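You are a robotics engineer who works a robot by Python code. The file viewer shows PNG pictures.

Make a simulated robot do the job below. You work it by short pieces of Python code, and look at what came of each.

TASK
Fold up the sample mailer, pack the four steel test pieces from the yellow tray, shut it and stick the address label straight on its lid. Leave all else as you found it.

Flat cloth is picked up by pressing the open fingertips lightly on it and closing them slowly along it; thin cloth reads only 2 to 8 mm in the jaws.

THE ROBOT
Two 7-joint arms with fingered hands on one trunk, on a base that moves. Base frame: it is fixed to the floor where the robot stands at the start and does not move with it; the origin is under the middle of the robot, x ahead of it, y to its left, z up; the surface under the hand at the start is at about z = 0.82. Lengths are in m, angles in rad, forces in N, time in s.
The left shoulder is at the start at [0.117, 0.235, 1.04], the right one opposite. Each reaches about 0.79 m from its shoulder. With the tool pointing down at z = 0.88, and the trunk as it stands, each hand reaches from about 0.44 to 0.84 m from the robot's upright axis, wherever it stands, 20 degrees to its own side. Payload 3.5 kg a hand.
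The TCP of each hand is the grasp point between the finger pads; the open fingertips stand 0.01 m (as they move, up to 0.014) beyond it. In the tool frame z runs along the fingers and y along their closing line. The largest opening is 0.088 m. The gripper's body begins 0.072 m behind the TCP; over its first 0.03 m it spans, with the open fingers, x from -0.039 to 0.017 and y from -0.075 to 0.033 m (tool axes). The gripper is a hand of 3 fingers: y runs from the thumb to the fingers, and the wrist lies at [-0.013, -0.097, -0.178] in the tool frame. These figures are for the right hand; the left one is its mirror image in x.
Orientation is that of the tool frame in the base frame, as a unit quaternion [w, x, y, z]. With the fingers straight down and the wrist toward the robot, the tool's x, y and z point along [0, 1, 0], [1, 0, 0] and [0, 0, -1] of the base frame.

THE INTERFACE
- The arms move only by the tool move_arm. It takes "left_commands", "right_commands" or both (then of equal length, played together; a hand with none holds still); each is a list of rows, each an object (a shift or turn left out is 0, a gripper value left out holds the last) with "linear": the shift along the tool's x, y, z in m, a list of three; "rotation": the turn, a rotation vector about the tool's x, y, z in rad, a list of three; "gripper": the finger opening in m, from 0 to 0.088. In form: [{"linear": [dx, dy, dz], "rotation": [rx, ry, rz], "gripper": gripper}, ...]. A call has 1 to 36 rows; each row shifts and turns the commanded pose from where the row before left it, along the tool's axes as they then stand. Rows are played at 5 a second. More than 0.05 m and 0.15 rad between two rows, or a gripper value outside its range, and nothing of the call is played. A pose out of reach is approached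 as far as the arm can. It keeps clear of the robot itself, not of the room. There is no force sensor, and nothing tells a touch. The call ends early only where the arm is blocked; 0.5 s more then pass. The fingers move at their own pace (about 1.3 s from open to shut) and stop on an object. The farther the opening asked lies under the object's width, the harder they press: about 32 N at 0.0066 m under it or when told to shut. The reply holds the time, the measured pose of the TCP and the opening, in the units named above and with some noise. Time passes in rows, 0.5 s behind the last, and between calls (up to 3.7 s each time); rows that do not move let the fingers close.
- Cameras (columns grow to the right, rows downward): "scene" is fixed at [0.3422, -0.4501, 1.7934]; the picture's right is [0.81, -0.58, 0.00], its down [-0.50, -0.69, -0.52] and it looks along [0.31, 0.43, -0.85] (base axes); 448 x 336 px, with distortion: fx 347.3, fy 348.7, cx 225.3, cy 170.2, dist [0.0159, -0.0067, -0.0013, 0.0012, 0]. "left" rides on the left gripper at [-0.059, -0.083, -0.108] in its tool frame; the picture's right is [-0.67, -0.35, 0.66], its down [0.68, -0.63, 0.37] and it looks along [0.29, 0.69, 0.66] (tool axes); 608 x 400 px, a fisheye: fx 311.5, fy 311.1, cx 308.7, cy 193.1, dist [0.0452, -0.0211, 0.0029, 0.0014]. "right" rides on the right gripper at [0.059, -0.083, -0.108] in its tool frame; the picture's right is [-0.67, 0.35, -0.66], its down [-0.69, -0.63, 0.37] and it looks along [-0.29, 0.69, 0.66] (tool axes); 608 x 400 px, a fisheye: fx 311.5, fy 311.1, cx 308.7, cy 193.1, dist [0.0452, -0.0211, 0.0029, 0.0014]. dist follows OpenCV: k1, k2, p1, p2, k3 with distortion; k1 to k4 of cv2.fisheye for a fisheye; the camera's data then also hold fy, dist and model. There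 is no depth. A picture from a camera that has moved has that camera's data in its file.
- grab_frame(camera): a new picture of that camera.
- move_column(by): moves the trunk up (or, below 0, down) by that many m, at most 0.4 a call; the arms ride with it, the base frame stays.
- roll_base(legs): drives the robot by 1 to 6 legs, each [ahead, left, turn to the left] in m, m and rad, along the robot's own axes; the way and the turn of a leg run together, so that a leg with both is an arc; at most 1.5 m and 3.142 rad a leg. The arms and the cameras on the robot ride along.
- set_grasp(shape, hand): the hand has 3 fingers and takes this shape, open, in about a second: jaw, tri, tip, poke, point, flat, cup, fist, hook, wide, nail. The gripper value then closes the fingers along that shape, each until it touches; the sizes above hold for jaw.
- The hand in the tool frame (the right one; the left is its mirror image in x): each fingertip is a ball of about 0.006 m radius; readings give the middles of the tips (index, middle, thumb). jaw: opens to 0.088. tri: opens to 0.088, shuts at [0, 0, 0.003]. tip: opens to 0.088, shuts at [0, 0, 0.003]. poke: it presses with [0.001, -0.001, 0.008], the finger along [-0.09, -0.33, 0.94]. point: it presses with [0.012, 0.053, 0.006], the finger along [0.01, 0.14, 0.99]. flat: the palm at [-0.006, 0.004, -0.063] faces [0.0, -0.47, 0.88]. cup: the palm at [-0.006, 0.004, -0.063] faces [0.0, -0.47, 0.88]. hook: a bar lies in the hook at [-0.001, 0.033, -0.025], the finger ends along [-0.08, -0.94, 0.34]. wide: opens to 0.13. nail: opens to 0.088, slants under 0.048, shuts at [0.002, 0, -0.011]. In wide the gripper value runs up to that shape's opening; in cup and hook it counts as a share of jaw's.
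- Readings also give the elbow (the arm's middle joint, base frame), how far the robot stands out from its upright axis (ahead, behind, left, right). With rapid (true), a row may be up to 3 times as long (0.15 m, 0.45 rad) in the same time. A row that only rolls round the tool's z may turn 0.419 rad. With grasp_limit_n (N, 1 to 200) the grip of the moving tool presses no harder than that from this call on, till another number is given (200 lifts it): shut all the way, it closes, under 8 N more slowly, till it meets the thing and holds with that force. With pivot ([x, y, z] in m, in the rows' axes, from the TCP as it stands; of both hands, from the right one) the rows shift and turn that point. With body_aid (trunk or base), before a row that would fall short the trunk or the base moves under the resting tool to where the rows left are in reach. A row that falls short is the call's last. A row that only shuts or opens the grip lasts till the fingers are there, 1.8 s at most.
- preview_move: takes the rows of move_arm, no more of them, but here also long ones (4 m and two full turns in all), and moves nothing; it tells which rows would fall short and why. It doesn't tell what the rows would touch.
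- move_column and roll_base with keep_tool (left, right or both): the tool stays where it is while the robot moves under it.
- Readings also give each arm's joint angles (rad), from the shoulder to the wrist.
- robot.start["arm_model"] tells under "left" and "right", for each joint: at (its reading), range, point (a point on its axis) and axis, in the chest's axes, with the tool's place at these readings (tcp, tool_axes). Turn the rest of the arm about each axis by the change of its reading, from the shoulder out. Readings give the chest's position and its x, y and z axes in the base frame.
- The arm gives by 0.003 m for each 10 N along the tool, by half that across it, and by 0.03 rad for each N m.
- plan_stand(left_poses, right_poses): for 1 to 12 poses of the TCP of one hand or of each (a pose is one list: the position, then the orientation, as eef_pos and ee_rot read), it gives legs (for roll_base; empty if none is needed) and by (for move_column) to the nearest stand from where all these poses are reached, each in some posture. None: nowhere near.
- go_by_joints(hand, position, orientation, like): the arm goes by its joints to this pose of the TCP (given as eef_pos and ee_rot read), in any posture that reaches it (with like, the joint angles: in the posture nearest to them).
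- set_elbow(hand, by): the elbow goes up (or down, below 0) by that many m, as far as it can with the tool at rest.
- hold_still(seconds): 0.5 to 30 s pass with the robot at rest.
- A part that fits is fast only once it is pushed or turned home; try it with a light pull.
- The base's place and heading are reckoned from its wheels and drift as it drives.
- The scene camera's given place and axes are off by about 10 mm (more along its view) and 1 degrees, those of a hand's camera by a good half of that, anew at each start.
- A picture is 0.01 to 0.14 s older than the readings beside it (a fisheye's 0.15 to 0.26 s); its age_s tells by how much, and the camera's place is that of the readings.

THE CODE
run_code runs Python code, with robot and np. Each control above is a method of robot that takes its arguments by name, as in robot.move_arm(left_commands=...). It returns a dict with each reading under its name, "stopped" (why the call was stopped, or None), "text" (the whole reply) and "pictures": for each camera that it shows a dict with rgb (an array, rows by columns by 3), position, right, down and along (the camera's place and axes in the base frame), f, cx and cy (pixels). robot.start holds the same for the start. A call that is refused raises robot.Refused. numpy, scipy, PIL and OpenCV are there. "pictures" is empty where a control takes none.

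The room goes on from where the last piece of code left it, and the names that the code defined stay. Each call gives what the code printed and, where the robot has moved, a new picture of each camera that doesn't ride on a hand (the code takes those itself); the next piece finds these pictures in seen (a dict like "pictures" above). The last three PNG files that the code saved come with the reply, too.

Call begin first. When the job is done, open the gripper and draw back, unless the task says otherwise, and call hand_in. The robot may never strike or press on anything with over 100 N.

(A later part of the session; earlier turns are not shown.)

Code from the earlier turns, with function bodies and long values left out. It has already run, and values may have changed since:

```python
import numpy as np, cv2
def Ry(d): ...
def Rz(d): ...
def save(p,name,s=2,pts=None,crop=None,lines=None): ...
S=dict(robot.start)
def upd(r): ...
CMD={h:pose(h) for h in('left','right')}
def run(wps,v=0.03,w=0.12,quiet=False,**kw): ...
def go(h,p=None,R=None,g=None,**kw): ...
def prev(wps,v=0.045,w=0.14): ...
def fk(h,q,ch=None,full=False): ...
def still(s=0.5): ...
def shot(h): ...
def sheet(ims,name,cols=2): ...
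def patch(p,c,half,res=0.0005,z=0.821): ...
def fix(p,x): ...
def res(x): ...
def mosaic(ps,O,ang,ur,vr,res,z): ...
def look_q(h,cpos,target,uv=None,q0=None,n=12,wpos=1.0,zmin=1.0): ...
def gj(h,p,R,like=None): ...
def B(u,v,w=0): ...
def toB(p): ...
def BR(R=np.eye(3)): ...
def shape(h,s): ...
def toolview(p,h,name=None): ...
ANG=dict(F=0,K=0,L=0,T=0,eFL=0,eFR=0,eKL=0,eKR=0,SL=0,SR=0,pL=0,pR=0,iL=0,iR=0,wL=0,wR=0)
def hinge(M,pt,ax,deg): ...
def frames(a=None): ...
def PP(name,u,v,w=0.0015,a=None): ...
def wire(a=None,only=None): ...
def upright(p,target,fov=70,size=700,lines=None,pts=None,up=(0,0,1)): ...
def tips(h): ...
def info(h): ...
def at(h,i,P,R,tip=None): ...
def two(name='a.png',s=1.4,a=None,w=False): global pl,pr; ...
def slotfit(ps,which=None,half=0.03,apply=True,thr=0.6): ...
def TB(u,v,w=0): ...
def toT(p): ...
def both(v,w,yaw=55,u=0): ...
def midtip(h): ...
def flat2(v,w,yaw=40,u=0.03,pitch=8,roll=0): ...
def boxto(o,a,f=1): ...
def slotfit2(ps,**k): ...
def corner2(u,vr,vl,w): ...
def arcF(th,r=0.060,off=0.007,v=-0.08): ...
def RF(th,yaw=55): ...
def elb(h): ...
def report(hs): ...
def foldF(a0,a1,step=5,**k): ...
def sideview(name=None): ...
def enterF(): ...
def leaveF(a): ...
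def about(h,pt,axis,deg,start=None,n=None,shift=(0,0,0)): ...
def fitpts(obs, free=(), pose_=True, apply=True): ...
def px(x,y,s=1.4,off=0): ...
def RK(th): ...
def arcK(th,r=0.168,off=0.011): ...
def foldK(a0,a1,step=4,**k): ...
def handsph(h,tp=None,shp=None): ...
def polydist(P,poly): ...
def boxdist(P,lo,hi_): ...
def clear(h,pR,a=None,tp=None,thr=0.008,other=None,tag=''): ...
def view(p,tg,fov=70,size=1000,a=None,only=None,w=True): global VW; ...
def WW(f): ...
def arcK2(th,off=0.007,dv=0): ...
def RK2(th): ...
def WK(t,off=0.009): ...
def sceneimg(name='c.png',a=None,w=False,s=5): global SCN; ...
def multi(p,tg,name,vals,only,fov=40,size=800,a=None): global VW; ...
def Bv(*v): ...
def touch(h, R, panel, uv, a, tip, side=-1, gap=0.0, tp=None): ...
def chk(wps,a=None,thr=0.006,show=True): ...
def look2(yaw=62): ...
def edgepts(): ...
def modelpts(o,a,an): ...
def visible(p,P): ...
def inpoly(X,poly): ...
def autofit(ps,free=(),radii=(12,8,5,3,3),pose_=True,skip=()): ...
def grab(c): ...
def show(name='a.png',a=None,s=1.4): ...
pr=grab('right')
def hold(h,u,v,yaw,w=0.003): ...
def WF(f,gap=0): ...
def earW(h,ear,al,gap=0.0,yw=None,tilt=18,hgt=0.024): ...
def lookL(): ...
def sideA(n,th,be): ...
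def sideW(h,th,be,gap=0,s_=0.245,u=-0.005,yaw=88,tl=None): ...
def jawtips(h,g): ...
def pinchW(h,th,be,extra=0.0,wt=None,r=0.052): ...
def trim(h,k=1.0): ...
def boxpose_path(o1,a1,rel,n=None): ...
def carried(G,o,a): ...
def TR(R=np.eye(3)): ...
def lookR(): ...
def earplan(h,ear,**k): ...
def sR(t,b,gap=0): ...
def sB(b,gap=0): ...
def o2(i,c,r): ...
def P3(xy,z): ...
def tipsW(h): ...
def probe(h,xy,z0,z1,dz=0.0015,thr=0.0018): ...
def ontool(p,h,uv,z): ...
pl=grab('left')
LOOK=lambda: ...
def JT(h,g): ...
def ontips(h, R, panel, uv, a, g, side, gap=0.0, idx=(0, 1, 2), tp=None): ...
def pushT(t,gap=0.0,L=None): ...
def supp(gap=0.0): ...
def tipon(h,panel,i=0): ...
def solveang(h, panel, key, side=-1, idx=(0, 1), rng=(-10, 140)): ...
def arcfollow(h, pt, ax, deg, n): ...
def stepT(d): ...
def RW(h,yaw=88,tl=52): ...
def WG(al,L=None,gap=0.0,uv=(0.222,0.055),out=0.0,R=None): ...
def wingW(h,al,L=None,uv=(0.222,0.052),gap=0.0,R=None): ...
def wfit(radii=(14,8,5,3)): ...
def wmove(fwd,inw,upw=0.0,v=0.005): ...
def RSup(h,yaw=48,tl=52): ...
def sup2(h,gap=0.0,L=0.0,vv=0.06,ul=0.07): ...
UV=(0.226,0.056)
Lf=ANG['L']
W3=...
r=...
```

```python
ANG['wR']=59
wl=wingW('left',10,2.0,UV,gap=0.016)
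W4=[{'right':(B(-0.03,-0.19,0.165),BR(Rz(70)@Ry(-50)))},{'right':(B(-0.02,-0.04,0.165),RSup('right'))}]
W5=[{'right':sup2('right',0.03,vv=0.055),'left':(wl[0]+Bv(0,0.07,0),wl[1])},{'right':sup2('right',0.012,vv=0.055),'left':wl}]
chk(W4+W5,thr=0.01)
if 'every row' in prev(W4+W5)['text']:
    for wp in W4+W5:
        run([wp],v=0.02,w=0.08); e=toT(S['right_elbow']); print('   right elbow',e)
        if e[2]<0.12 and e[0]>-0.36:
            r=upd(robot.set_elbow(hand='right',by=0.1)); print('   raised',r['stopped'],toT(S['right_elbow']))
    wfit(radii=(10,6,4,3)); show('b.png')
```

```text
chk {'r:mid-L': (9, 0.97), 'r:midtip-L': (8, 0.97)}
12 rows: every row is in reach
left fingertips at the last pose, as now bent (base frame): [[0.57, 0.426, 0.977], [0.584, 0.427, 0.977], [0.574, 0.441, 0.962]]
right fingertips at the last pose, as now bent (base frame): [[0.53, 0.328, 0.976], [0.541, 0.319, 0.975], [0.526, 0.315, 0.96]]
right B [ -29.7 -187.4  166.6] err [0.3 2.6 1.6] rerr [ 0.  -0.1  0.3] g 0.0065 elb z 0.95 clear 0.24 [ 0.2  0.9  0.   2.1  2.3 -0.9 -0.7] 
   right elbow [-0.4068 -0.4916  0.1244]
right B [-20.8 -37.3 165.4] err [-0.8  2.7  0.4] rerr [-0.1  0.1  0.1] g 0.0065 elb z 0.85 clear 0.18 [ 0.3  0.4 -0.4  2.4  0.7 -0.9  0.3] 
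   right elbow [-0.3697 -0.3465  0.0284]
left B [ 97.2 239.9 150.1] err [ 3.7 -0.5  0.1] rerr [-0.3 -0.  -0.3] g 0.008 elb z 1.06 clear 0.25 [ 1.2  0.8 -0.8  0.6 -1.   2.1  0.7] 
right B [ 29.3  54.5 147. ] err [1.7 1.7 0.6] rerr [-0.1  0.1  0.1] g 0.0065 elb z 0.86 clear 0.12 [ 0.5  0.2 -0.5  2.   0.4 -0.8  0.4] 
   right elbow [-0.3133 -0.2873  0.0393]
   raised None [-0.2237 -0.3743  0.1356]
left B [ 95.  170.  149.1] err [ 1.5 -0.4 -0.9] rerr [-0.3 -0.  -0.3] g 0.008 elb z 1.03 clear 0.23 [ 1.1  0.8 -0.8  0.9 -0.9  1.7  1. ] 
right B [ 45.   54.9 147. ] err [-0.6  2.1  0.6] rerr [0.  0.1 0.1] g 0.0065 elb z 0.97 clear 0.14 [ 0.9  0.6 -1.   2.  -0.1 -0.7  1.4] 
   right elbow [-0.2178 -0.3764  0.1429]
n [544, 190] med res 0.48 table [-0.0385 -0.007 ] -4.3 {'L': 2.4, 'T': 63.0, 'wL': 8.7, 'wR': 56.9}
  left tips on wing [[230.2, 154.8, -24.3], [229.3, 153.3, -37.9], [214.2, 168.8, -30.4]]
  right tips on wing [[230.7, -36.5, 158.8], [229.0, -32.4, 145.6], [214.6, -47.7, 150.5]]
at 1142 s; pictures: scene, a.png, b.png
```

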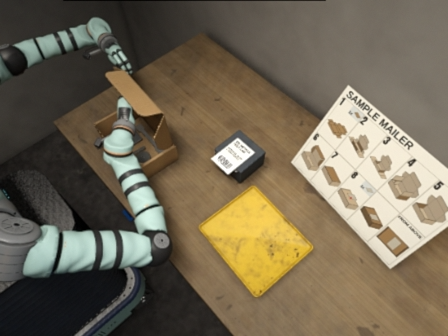

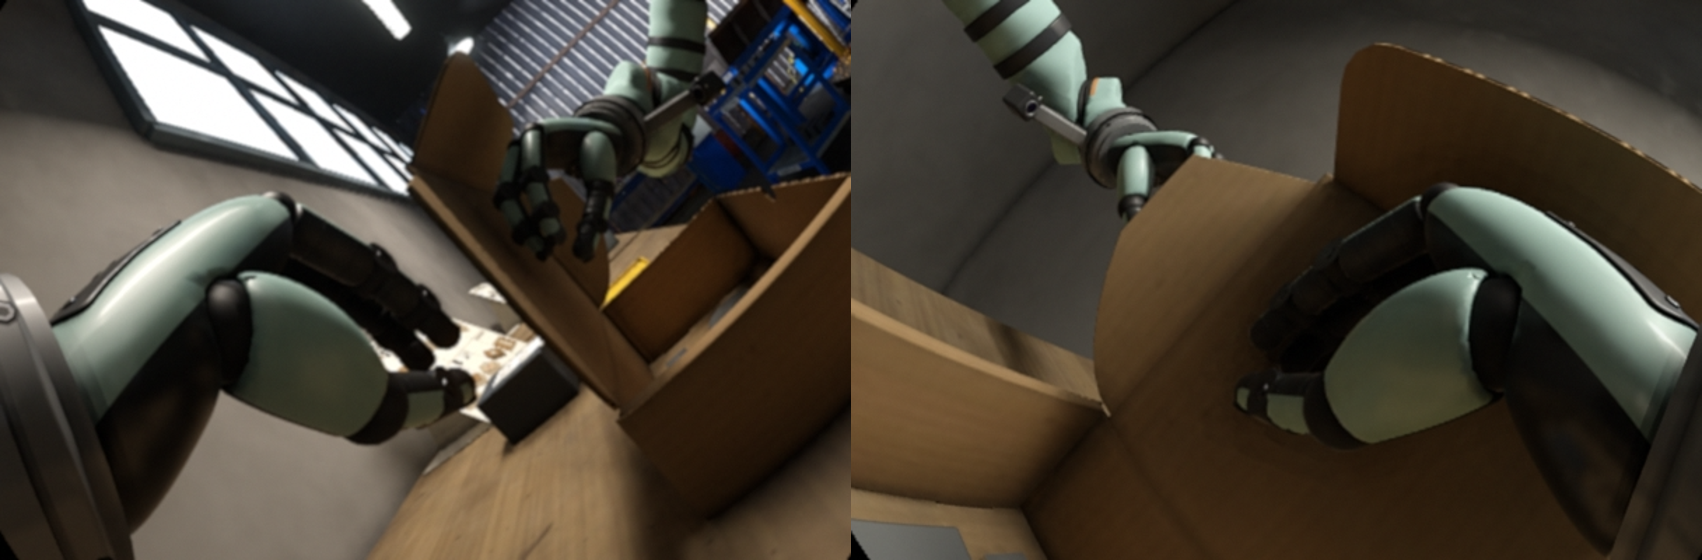

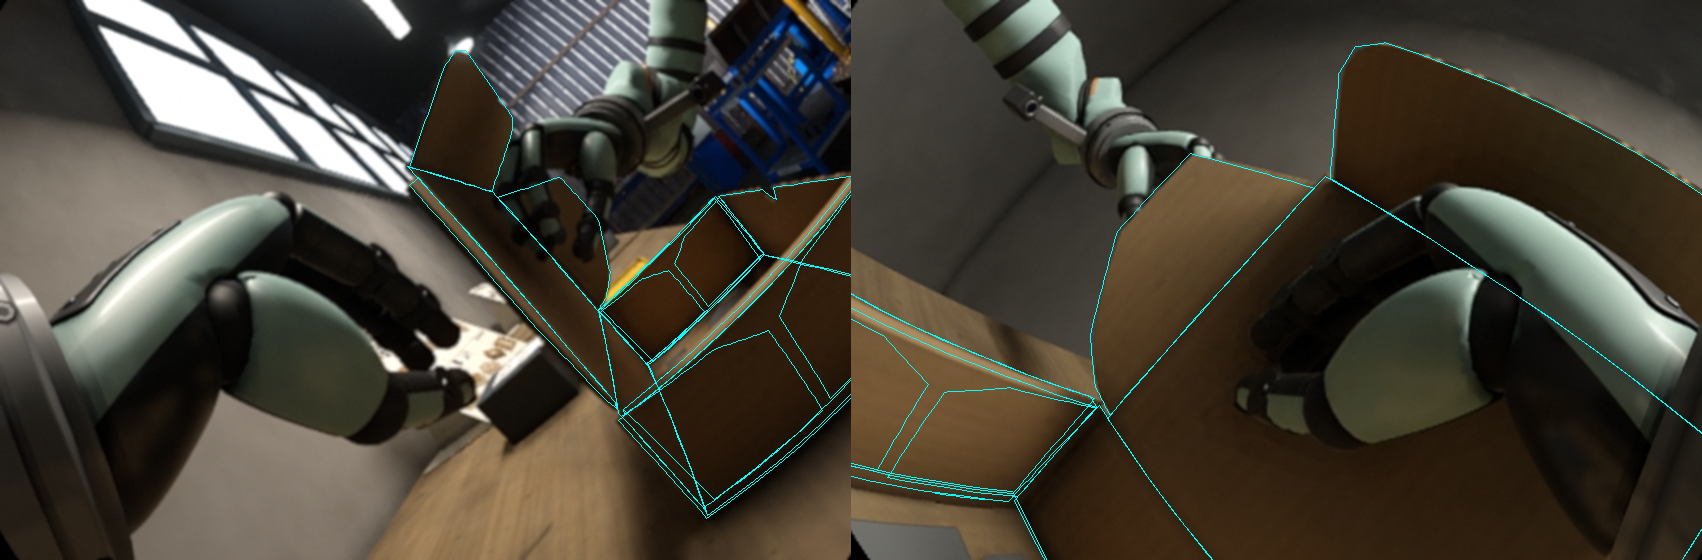

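```python
go('right',*sup2('right',0.001,L=1.5,vv=0.055),v=0.005)
run([{'left':wingW('left',a,2.0,UV)} for a in np.arange(3,50,7.5)],v=0.007)
ANG.update(wL=46); wfit(radii=(14,8,5,3))
if abs(ANG['wL']-46)<10:
    Lf=ANG['L']
    run([{'left':wingW('left',a,Lf,(0.226,0.052))} for a in np.arange(55,96,8)],v=0.007)
    ANG.update(wL=93); wfit(radii=(14,8,5,3))
show('b.png')
```

```text
right B [ 53.3  54.5 146.5] err [-1.4  1.7  0.6] rerr [-0.   0.1 -0.3] g 0.006 elb z 0.96 clear 0.14 [ 0.9  0.6 -1.   2.  -0.1 -0.7  1.4] 
left B [ 44.5 158.1 148.2] err [ 2.6 -0.5 -0. ] rerr [-0.4 -0.   0.1] g 0.0086 elb z 1.02 clear 0.24 [ 0.9  1.  -0.7  1.3 -0.8  1.5  1.1] 
n [476, 184] med res 0.51 table [-0.0391 -0.0064] -5.0 {'L': 1.3, 'T': 63.7, 'wL': 50.3, 'wR': 57.4}
  left tips on wing [[230.6, 163.6, -7.3], [230.0, 153.0, -16.2], [214.6, 169.4, -20.6]]
  right tips on wing [[230.3, -30.9, 157.6], [229.6, -27.6, 143.0], [214.2, -41.7, 148.9]]
left B [ 24.6 118.5 147. ] err [ 3.1  0.7 -1.1] rerr [-0.4  0.1  0.1] g 0.0083 elb z 1.01 clear 0.24 [ 0.9  0.9 -0.7  1.5 -0.8  1.3  1.2] 
n [439, 175] med res 0.52 table [-0.0384 -0.0072] -4.5 {'L': 1.1, 'T': 61.6, 'wL': 95.3, 'wR': 58.6}
  left tips on wing [[229.5, 162.3, -8.3], [229.7, 147.7, -6.4], [213.7, 155.9, -21.5]]
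  right tips on wing [[229.8, -33.6, 159.0], [228.7, -29.7, 144.2], [213.6, -44.3, 150.1]]
at 1150 s; pictures: scene, a.png, b.png
```

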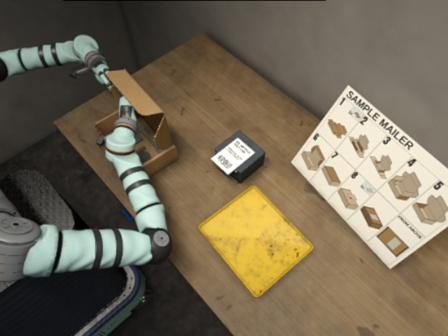

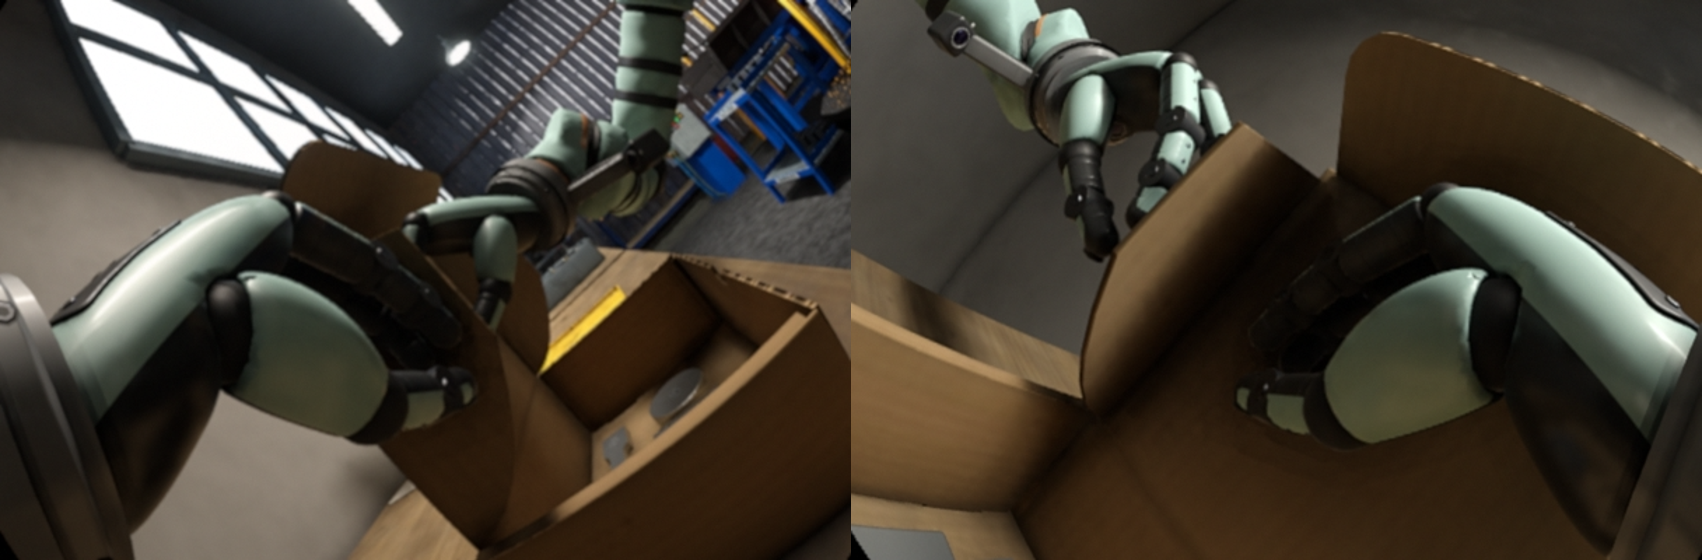

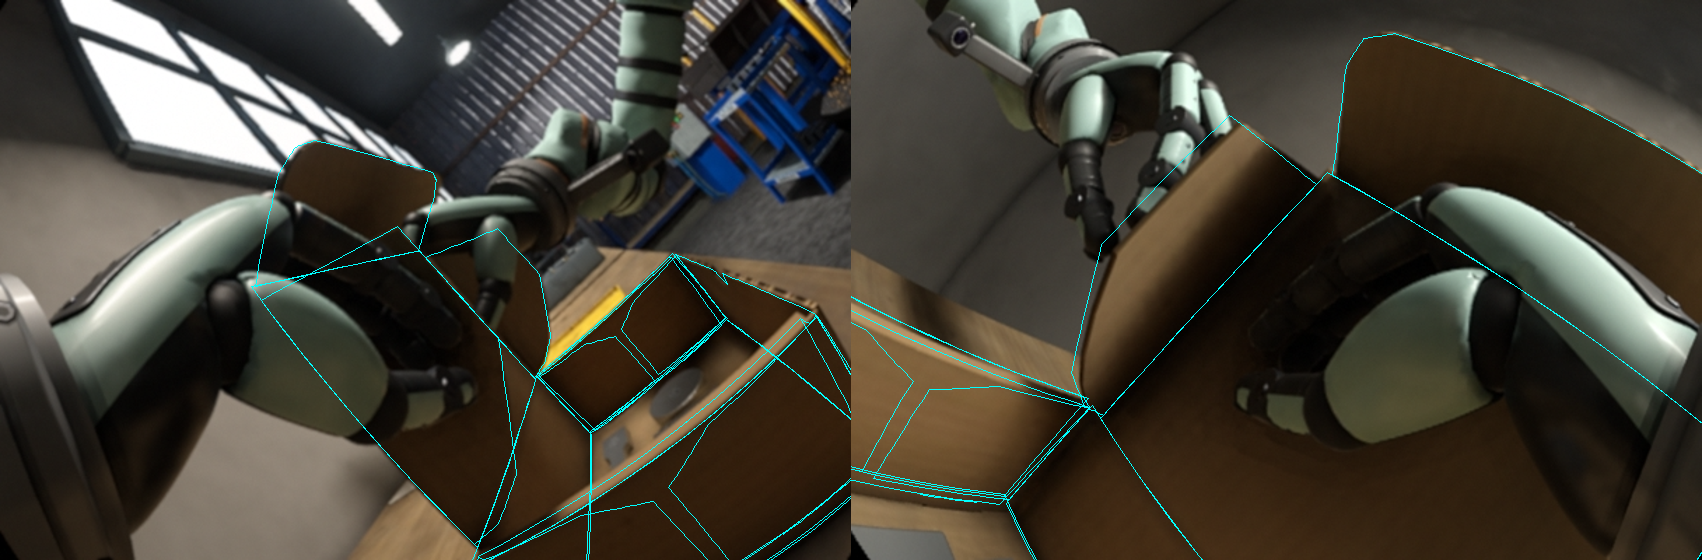

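```python
go('left',CMD['left'][0]+Bv(0.012,0.03,0),None,v=0.008,quiet=True); go('left',CMD['left'][0]+Bv(0.0,0.04,0.02),None,v=0.015)
ANG.update(wL=59)
W6=[{'right':sup2('right',0.035,vv=0.055)},{'right':(B(-0.025,-0.04,0.165),RSup('right'))},{'right':(B(-0.03,-0.2,0.17),BR(Rz(75)@Ry(-52)))}]
UV2=(0.253,0.04)
W7=[WG(59,3.0,gap=0.02,uv=UV2,out=0.02),WG(59,3.0,gap=0.012,uv=UV2)]
chk(W6+W7,thr=0.01)
if 'every row' in prev(W6+W7+[WG(90,3,uv=UV2),WG(90,25,uv=UV2),WG(90,52,uv=UV2)])['text']:
    for wp in W6+W7:
        run([wp],v=0.02,w=0.08); e=toT(S['right_elbow']); print('   right elbow',e)
    wfit(radii=(12,8,5,3)); show('b.png')
```

```text
left B [ 37.2 188.1 167.9] err [ 3.5 -0.2 -0.2] rerr [-0.4  0.1  0.2] g 0.0089 elb z 1.04 clear 0.27 [ 0.9  1.  -0.7  1.3 -0.8  1.5  1.1] 
chk {'r:idxtip-wR': (10, 0.97)}
15 rows: every row is in reach
left fingertips at the last pose, as now bent (base frame): [[0.451, 0.375, 0.934], [0.465, 0.376, 0.934], [0.455, 0.389, 0.918]]
right fingertips at the last pose, as now bent (base frame): [[0.457, 0.15, 0.936], [0.472, 0.151, 0.936], [0.463, 0.138, 0.92]]
right B [ 20.2  54.7 147.1] err [-2.4  1.9  0.7] rerr [-0.1  0.1 -0.2] g 0.0063 elb z 0.96 clear 0.14 [ 0.9  0.6 -1.   2.1 -0.1 -0.8  1.4] 
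   right elbow [-0.2255 -0.3762  0.1357]
right B [-25.6 -38.9 166.9] err [-0.6  1.1  1.9] rerr [-0.1  0.  -0.2] g 0.0063 elb z 0.98 clear 0.18 [ 0.7  1.  -0.9  2.4 -0.  -0.8  1.4] 
   right elbow [-0.2835 -0.4641  0.1582]
right B [ -31.1 -196.6  172.8] err [-1.1  3.4  2.8] rerr [-0.1 -0.  -0.2] g 0.0063 elb z 1.07 clear 0.31 [ 0.3  1.4 -0.4  2.1 -0.3  0.7  1.2] 
   right elbow [-0.3872 -0.5405  0.2457]
left B [ 58.5 179.9 173.5] err [ 4.2 -0.3 -1.9] rerr [-0.4  0.1 -0.4] g 0.0089 elb z 1.04 clear 0.26 [ 1.   1.  -0.7  1.2 -0.8  1.6  1.1] 
right B [  53.2 -178.1  177. ] err [-1.1  2.2  1.6] rerr [0.3 0.3 0.1] g 0.0063 elb z 1.05 clear 0.24 [ 0.8  1.2 -0.7  1.6 -0.6  1.2  1.2] 
   right elbow [-0.2792 -0.4927  0.2296]
left B [ 54.3 151.4 174.1] err [ 4.1 -1.9 -1.1] rerr [-0.4  0.1 -0.4] g 0.0089 elb z 1.03 clear 0.25 [ 1.   1.  -0.7  1.3 -0.8  1.5  1.2] 
right B [  50.  -150.8  177.1] err [-0.2  2.6  1.9] rerr [0.1 0.3 0.1] g 0.0063 elb z 1.05 clear 0.24 [ 0.9  1.1 -0.7  1.6 -0.6  1.1  1.3] 
   right elbow [-0.2705 -0.4867  0.2244]
n [434, 453] med res 0.58 table [-0.0372 -0.0089] -4.6 {'L': 2.0, 'T': 64.1, 'wL': 67.3, 'wR': 58.9}
  left tips on wing [[257.0, 144.8, -24.8], [256.6, 131.7, -29.1], [240.8, 146.4, -38.5]]
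  right tips on wing [[260.8, -148.5, -12.4], [259.4, -135.9, -21.0], [244.3, -151.0, -25.6]]
at 1162 s; pictures: scene, a.png, b.png
```

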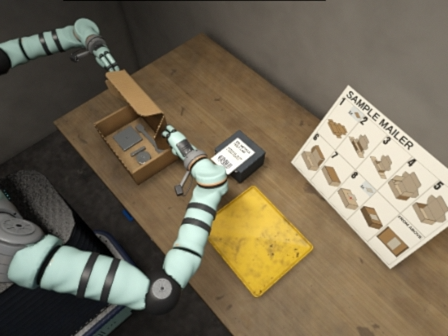

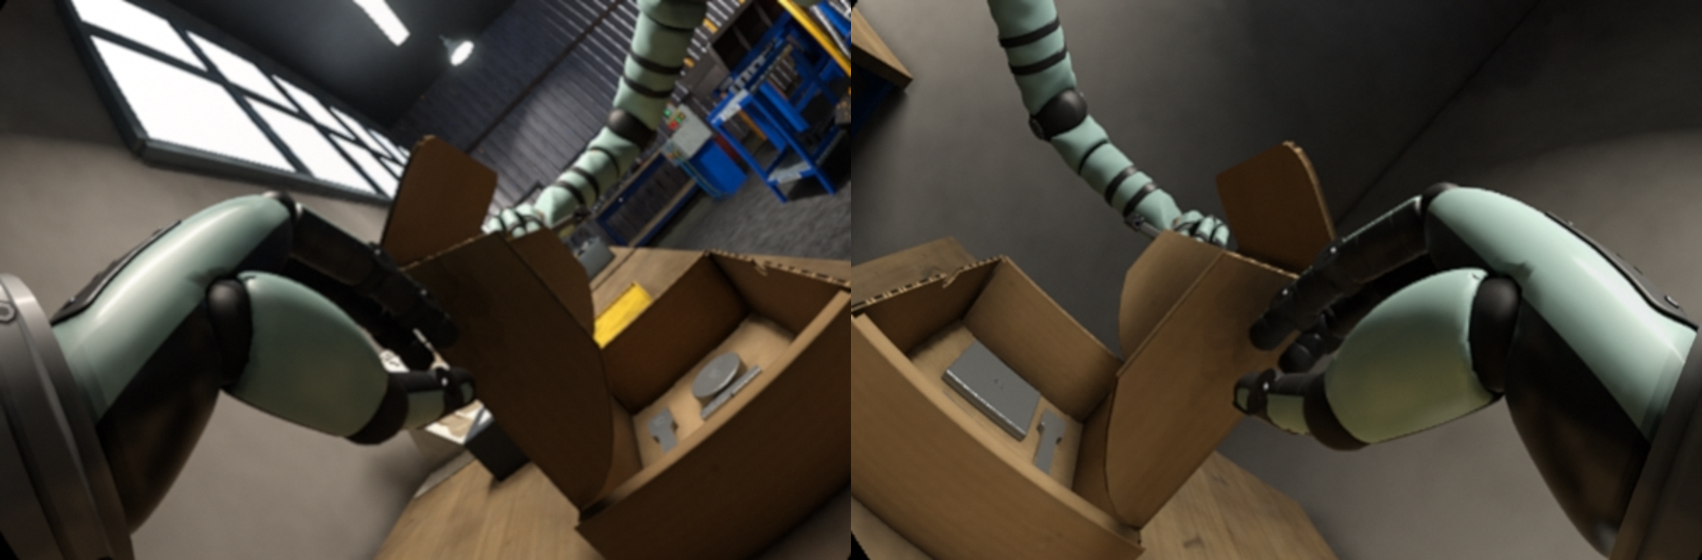

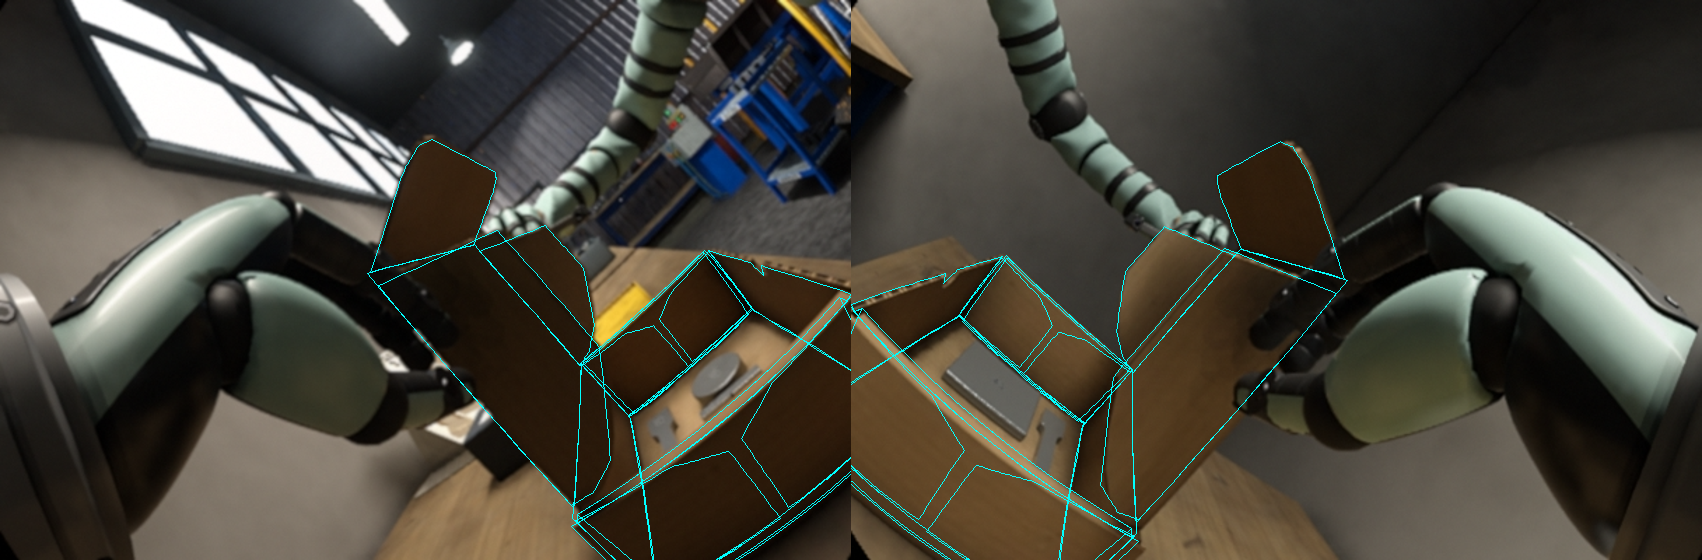

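```python
OFF={'left':Bv(0.0035,-0.001,-0.001),'right':Bv(0,0.002,0.002)}
def WO(al,L,uv=UV2,**k):
    al=al if isinstance(al,tuple) else (al,al); d={}
    for i,h in enumerate(('left','right')):
        p,R_=wingW(h,al[i],L,uv,**k); d[h]=(p-OFF[h],R_)
    return d
run([WO(a,3.0) for a in(55,64,73,82,91)],v=0.006)
ANG.update(wL=90,wR=90); wfit(radii=(12,8,5,3))
run([WO(91,L) for L in(7,10.5,14)],v=0.006)
ANG.update(L=13); wfit(radii=(12,8,5,3)); show('b.png')
```

```text
left B [ 31.  122.6 174.6] err [ 3.9  0.2 -0.5] rerr [-0.4  0.2 -0.2] g 0.0088 elb z 1.02 clear 0.24 [ 0.9  1.  -0.6  1.5 -0.8  1.3  1.3] 
right B [  31.4 -120.4  174.6] err [0.8 3.  2.5] rerr [0.2 0.2 0.1] g 0.0063 elb z 1.04 clear 0.23 [ 0.8  1.1 -0.7  1.7 -0.6  0.9  1.3] 
n [412, 406] med res 0.56 table [-0.0362 -0.0084] -4.2 {'L': 6.6, 'T': 62.1, 'wL': 95.0, 'wR': 85.3}
  left tips on wing [[260.4, 143.4, -9.2], [258.6, 130.1, -8.1], [243.9, 139.7, -22.1]]
  right tips on wing [[260.8, -146.9, -0.7], [258.8, -133.0, -3.5], [245.4, -144.2, -13.9]]
left B [ 12.8 122.  163.6] err [ 3.5 -0.4 -1.1] rerr [-0.1 -0.1  0.1] g 0.009 elb z 1.02 clear 0.25 [ 0.8  1.  -0.6  1.5 -0.8  1.2  1.3] 
right B [  13.4 -120.7  164.1] err [0.6 2.7 2.4] rerr [ 0.2  0.2 -0.2] g 0.0063 elb z 1.03 clear 0.23 [ 0.8  1.1 -0.7  1.8 -0.6  0.9  1.3] 
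n [418, 418] med res 0.74 table [-0.0368 -0.0085] -4.3 {'L': 11.0, 'T': 63.2, 'wL': 97.4, 'wR': 85.5}
  left tips on wing [[256.9, 154.7, -12.6], [253.5, 141.2, -10.8], [240.4, 151.7, -25.7]]
  right tips on wing [[256.6, -155.6, 0.1], [254.2, -140.7, -1.9], [240.9, -154.0, -13.0]]
at 1168 s; pictures: scene, a.png, b.png
```

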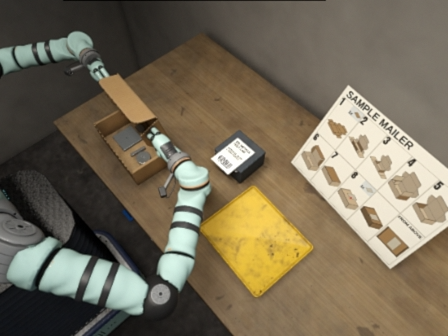

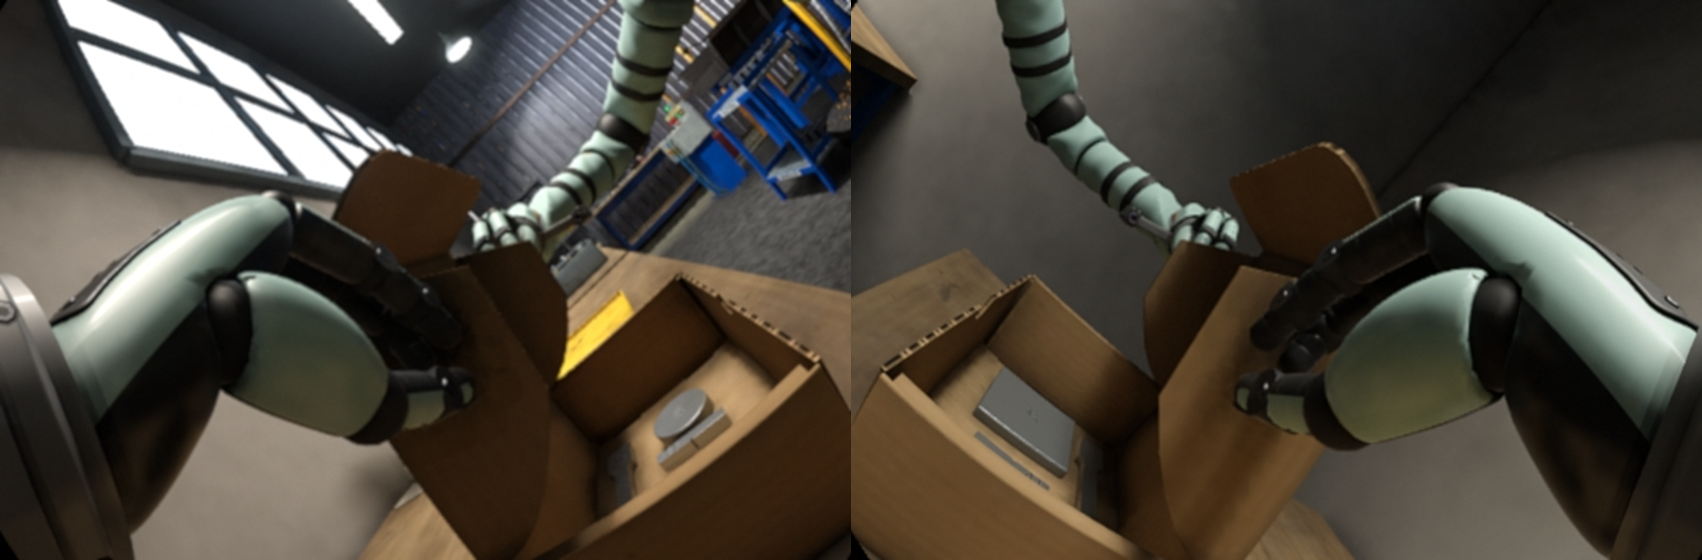

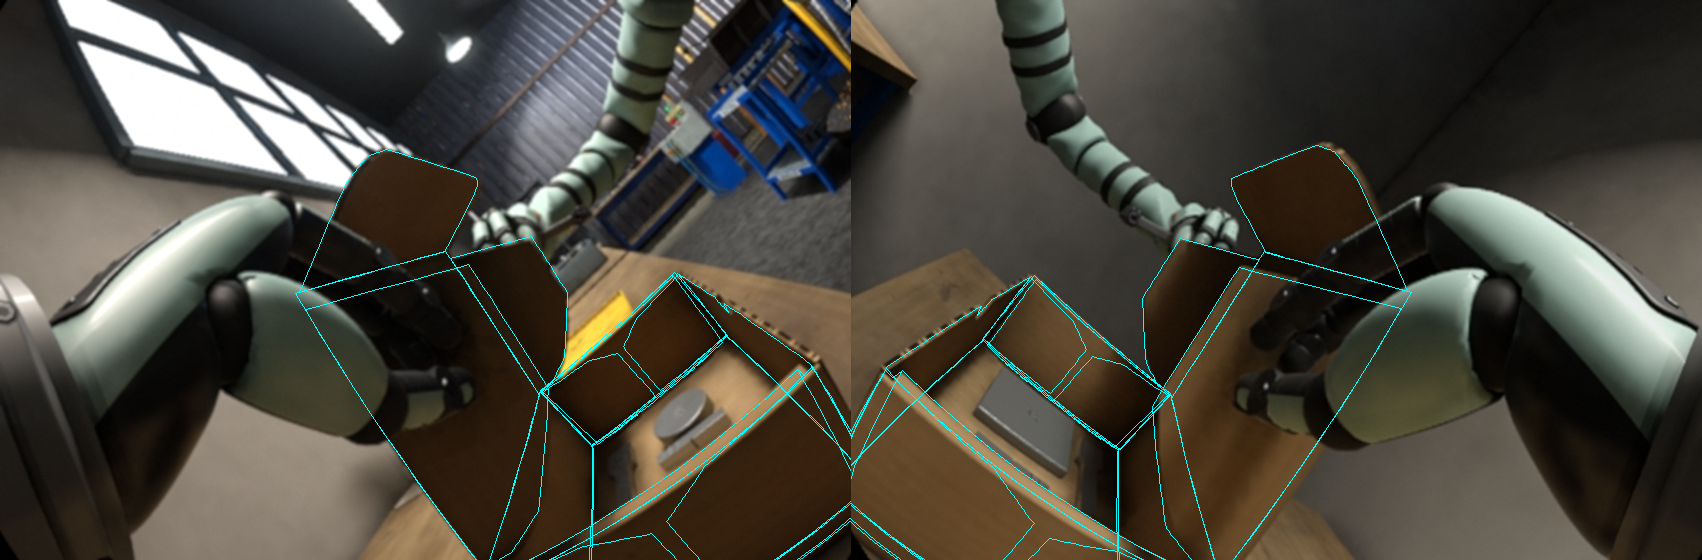

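```python
sheet([save(upright(pl,B(0.055,-0.11,0.085),fov=26,size=800),None,s=1),save(upright(pr,B(0.055,0.11,0.085),fov=26,size=800),None,s=1),
       save(upright(pl,B(0.04,0.11,0.085),fov=50,size=800),None,s=1),save(upright(pr,B(0.04,-0.11,0.085),fov=50,size=800),None,s=1)],'a.png')
print(toB(tipsW('left')),toB(tipsW('right')))
```

```text
[[0.0085 0.1137 0.1694]
 [0.0225 0.1137 0.1687]
 [0.0129 0.1271 0.1535]] [[ 0.0093 -0.1113  0.1692]
 [ 0.0245 -0.1121  0.1697]
 [ 0.0149 -0.1242  0.1544]]
at 1168 s; pictures: a.png
```

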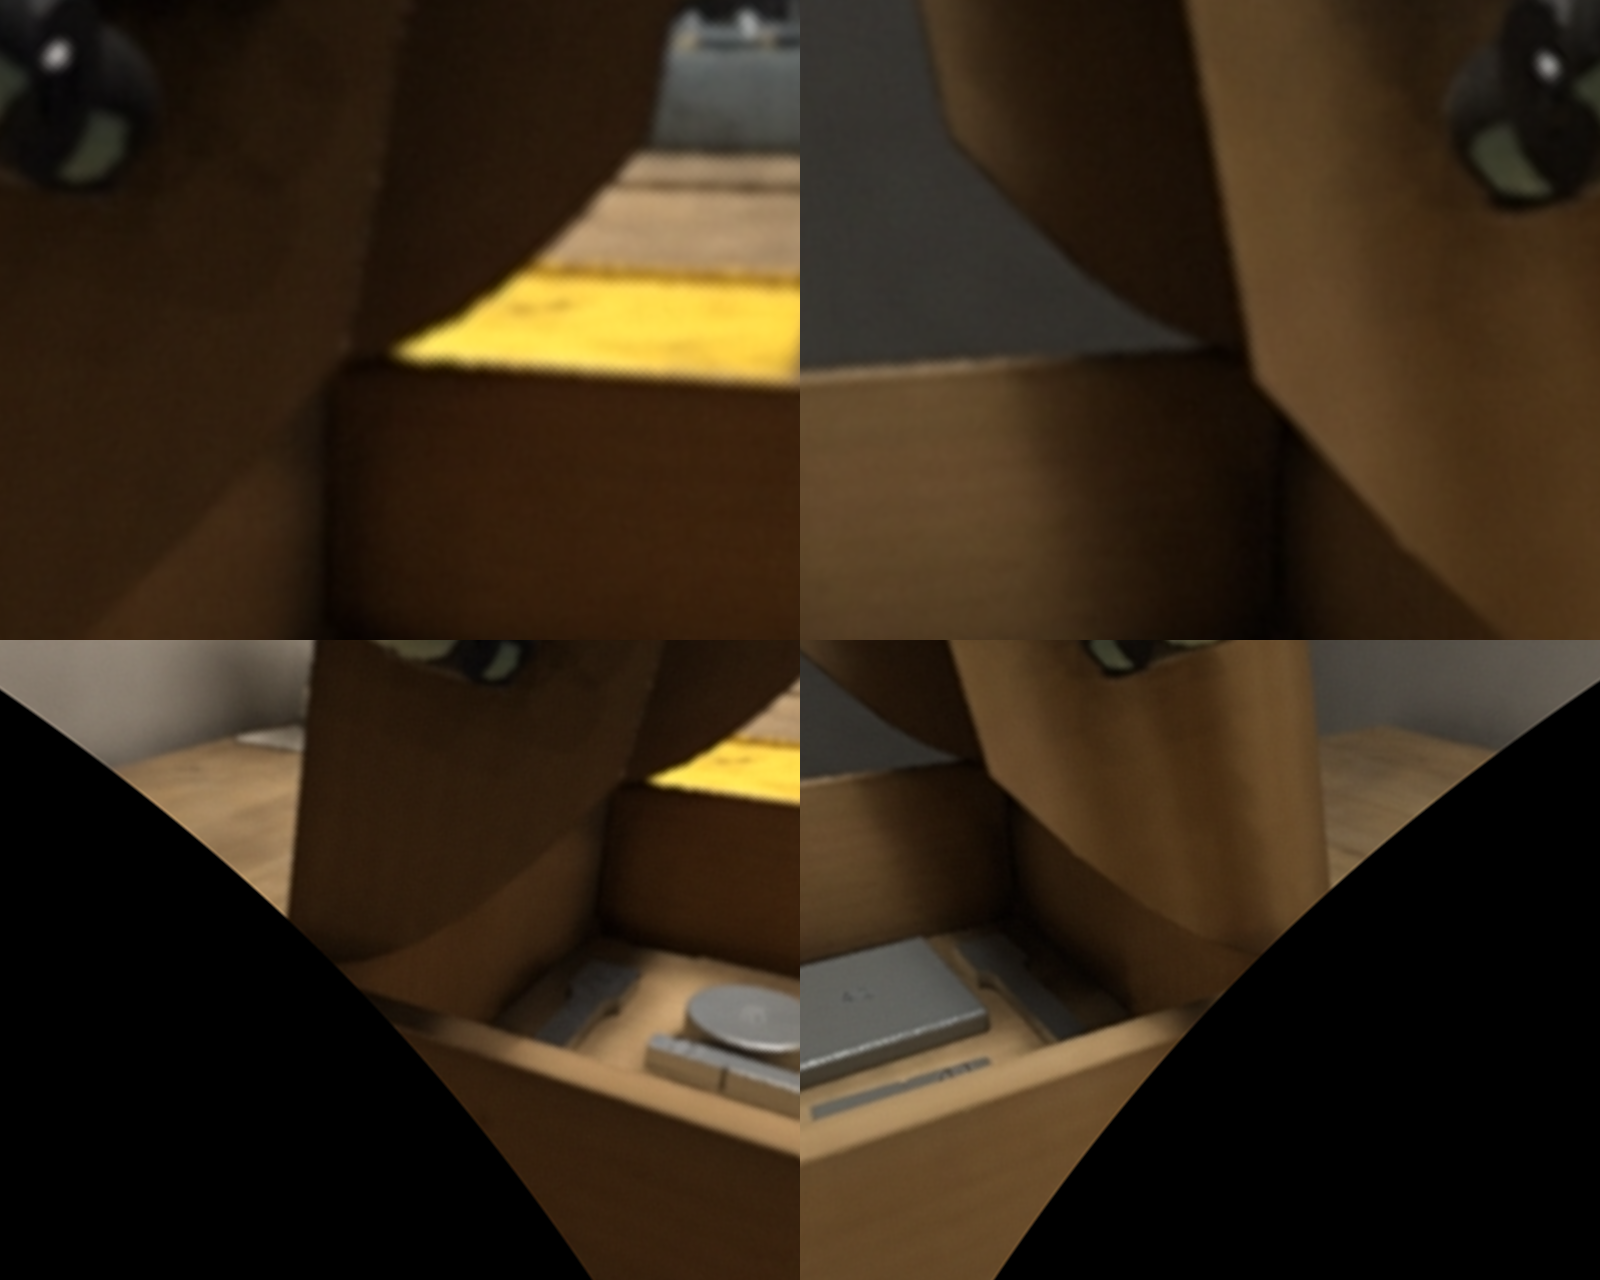

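```python
UV3=(0.266,0.021)
run([WO(91,8),WO(84,4),WO(75,4,uv=UV3)],v=0.006)
run([WO(92,4,uv=UV3)],v=0.003)
ANG.update(L=5,wL=92,wR=92); FR=('L','T'); wfit(radii=(12,8,5,3))
run([WO(92,L,uv=UV3) for L in(8,12,16,20)],v=0.005)
ANG.update(L=17); wfit(radii=(16,12,8,5,3)); show('b.png')
```

```text
left B [ 51.6 129.3 188.3] err [ 3.7 -0.2 -0.6] rerr [-0.   0.1 -0.1] g 0.0089 elb z 1.03 clear 0.25 [ 1.   0.9 -0.7  1.4 -0.8  1.4  1.3] 
right B [  51.8 -128.7  186.8] err [0.4 1.8 0.9] rerr [-0.2 -0.1 -0.1] g 0.0071 elb z 1.05 clear 0.23 [ 0.9  1.1 -0.7  1.6 -0.6  1.   1.3] 
left B [ 47.3 123.6 188. ] err [ 4.   1.4 -0.6] rerr [-0.3 -0.   0.1] g 0.0088 elb z 1.03 clear 0.25 [ 1.   0.9 -0.7  1.4 -0.8  1.3  1.3] 
right B [  46.9 -122.1  189.3] err [0.1 1.1 3.7] rerr [ 0.1  0.  -0.1] g 0.0051 elb z 1.05 clear 0.23 [ 0.9  1.1 -0.7  1.7 -0.6  1.   1.4] 
n [397, 373] med res 0.65 table [-0.0371 -0.0085] -4.6 {'L': 2.7, 'T': 62.8}
  left tips on wing [[271.0, 135.3, -7.7], [269.7, 121.4, -8.3], [254.8, 131.4, -20.9]]
  right tips on wing [[270.2, -135.8, -5.5], [269.7, -121.3, -6.4], [255.4, -130.5, -18.4]]
left B [ 17.5 121.6 175.1] err [ 3.8 -0.7 -1.1] rerr [-0.4  0.1  0. ] g 0.0093 elb z 1.02 clear 0.26 [ 0.9  1.  -0.6  1.5 -0.8  1.3  1.3] 
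right B [  17.5 -123.   175.6] err [0.2 0.3 2.4] rerr [-0.  -0.   0.2] g 0.0059 elb z 1.04 clear 0.24 [ 0.8  1.1 -0.7  1.8 -0.6  0.9  1.3] 
n [412, 406] med res 0.64 table [-0.0366 -0.0082] -4.3 {'L': 11.0, 'T': 62.4}
  left tips on wing [[267.7, 149.8, -7.1], [264.6, 135.8, -5.9], [251.1, 148.0, -20.3]]
  right tips on wing [[267.6, -150.6, -8.3], [265.9, -135.6, -9.4], [252.3, -147.4, -21.3]]
at 1176 s; pictures: scene, a.png, b.png
```

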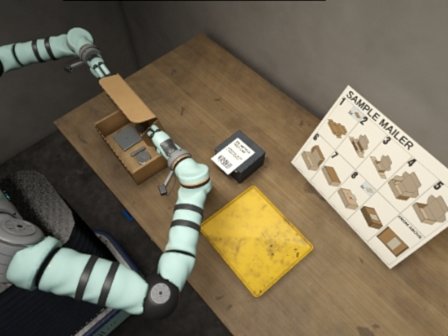

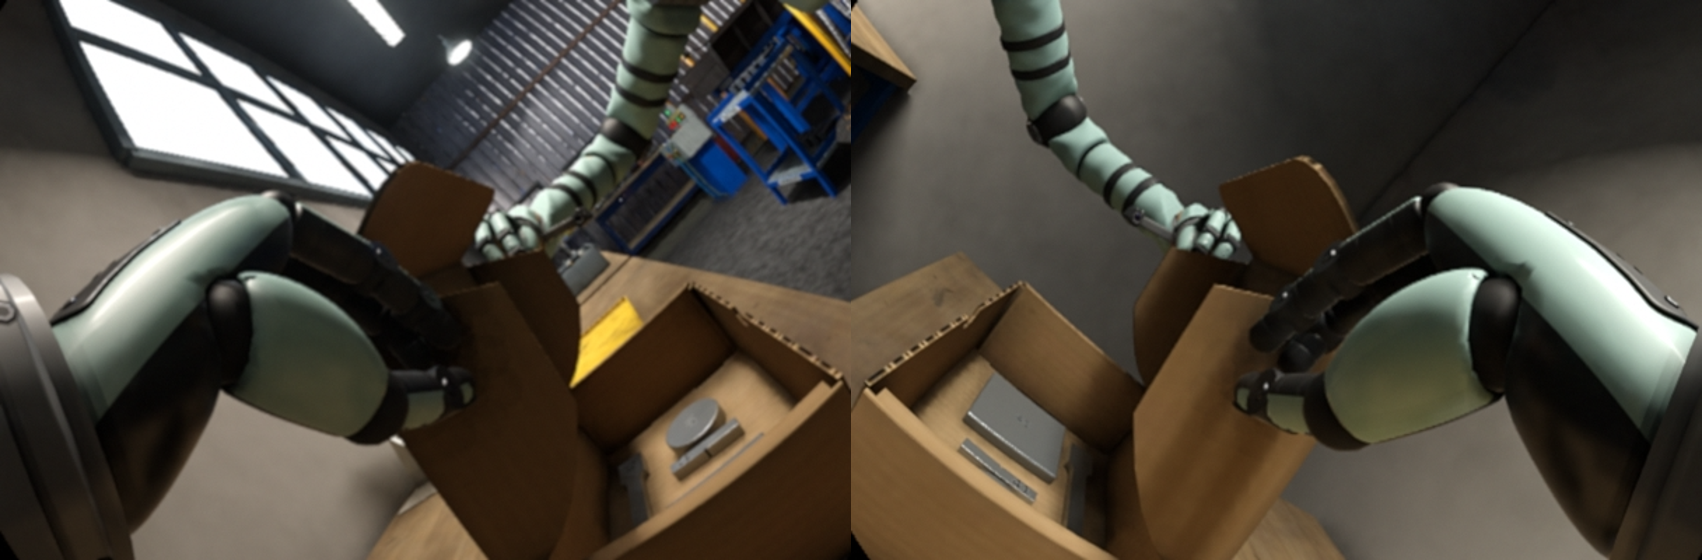

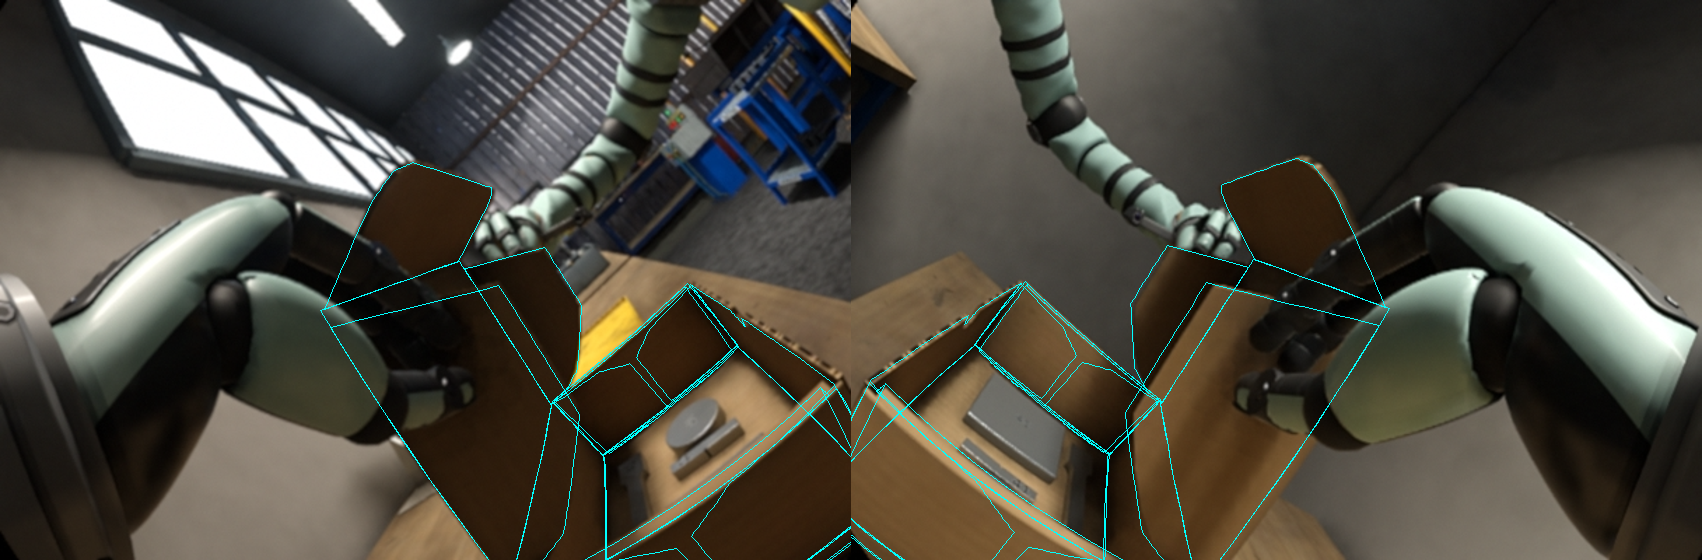

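```python
def bright(p,g=0.55):
    q=dict(p); q['rgb']=(255*(p['rgb']/255.)**g).astype(np.uint8); return q
def avg(h,n=4):
    ps=[grab(h) for _ in range(n)]; q=dict(ps[-1]); q['rgb']=np.mean([x['rgb'] for x in ps],0).astype(np.uint8); return q
al_,ar_=avg('left'),avg('right')
sheet([save(upright(bright(al_),B(0.062,-0.11,0.08),fov=16,size=800),None,s=1),save(upright(bright(ar_),B(0.062,0.11,0.08),fov=16,size=800),None,s=1),
       save(upright(bright(al_),B(0.062,-0.11,0.08),fov=16,size=800),None,s=1,lines=wire(only=['wR','pR','iR','K'])),save(upright(bright(ar_),B(0.062,0.11,0.08),fov=16,size=800),None,s=1,lines=wire(only=['wL','pL','iL','K']))],'a.png')
```

```text
at 1176 s; pictures: a.png
```

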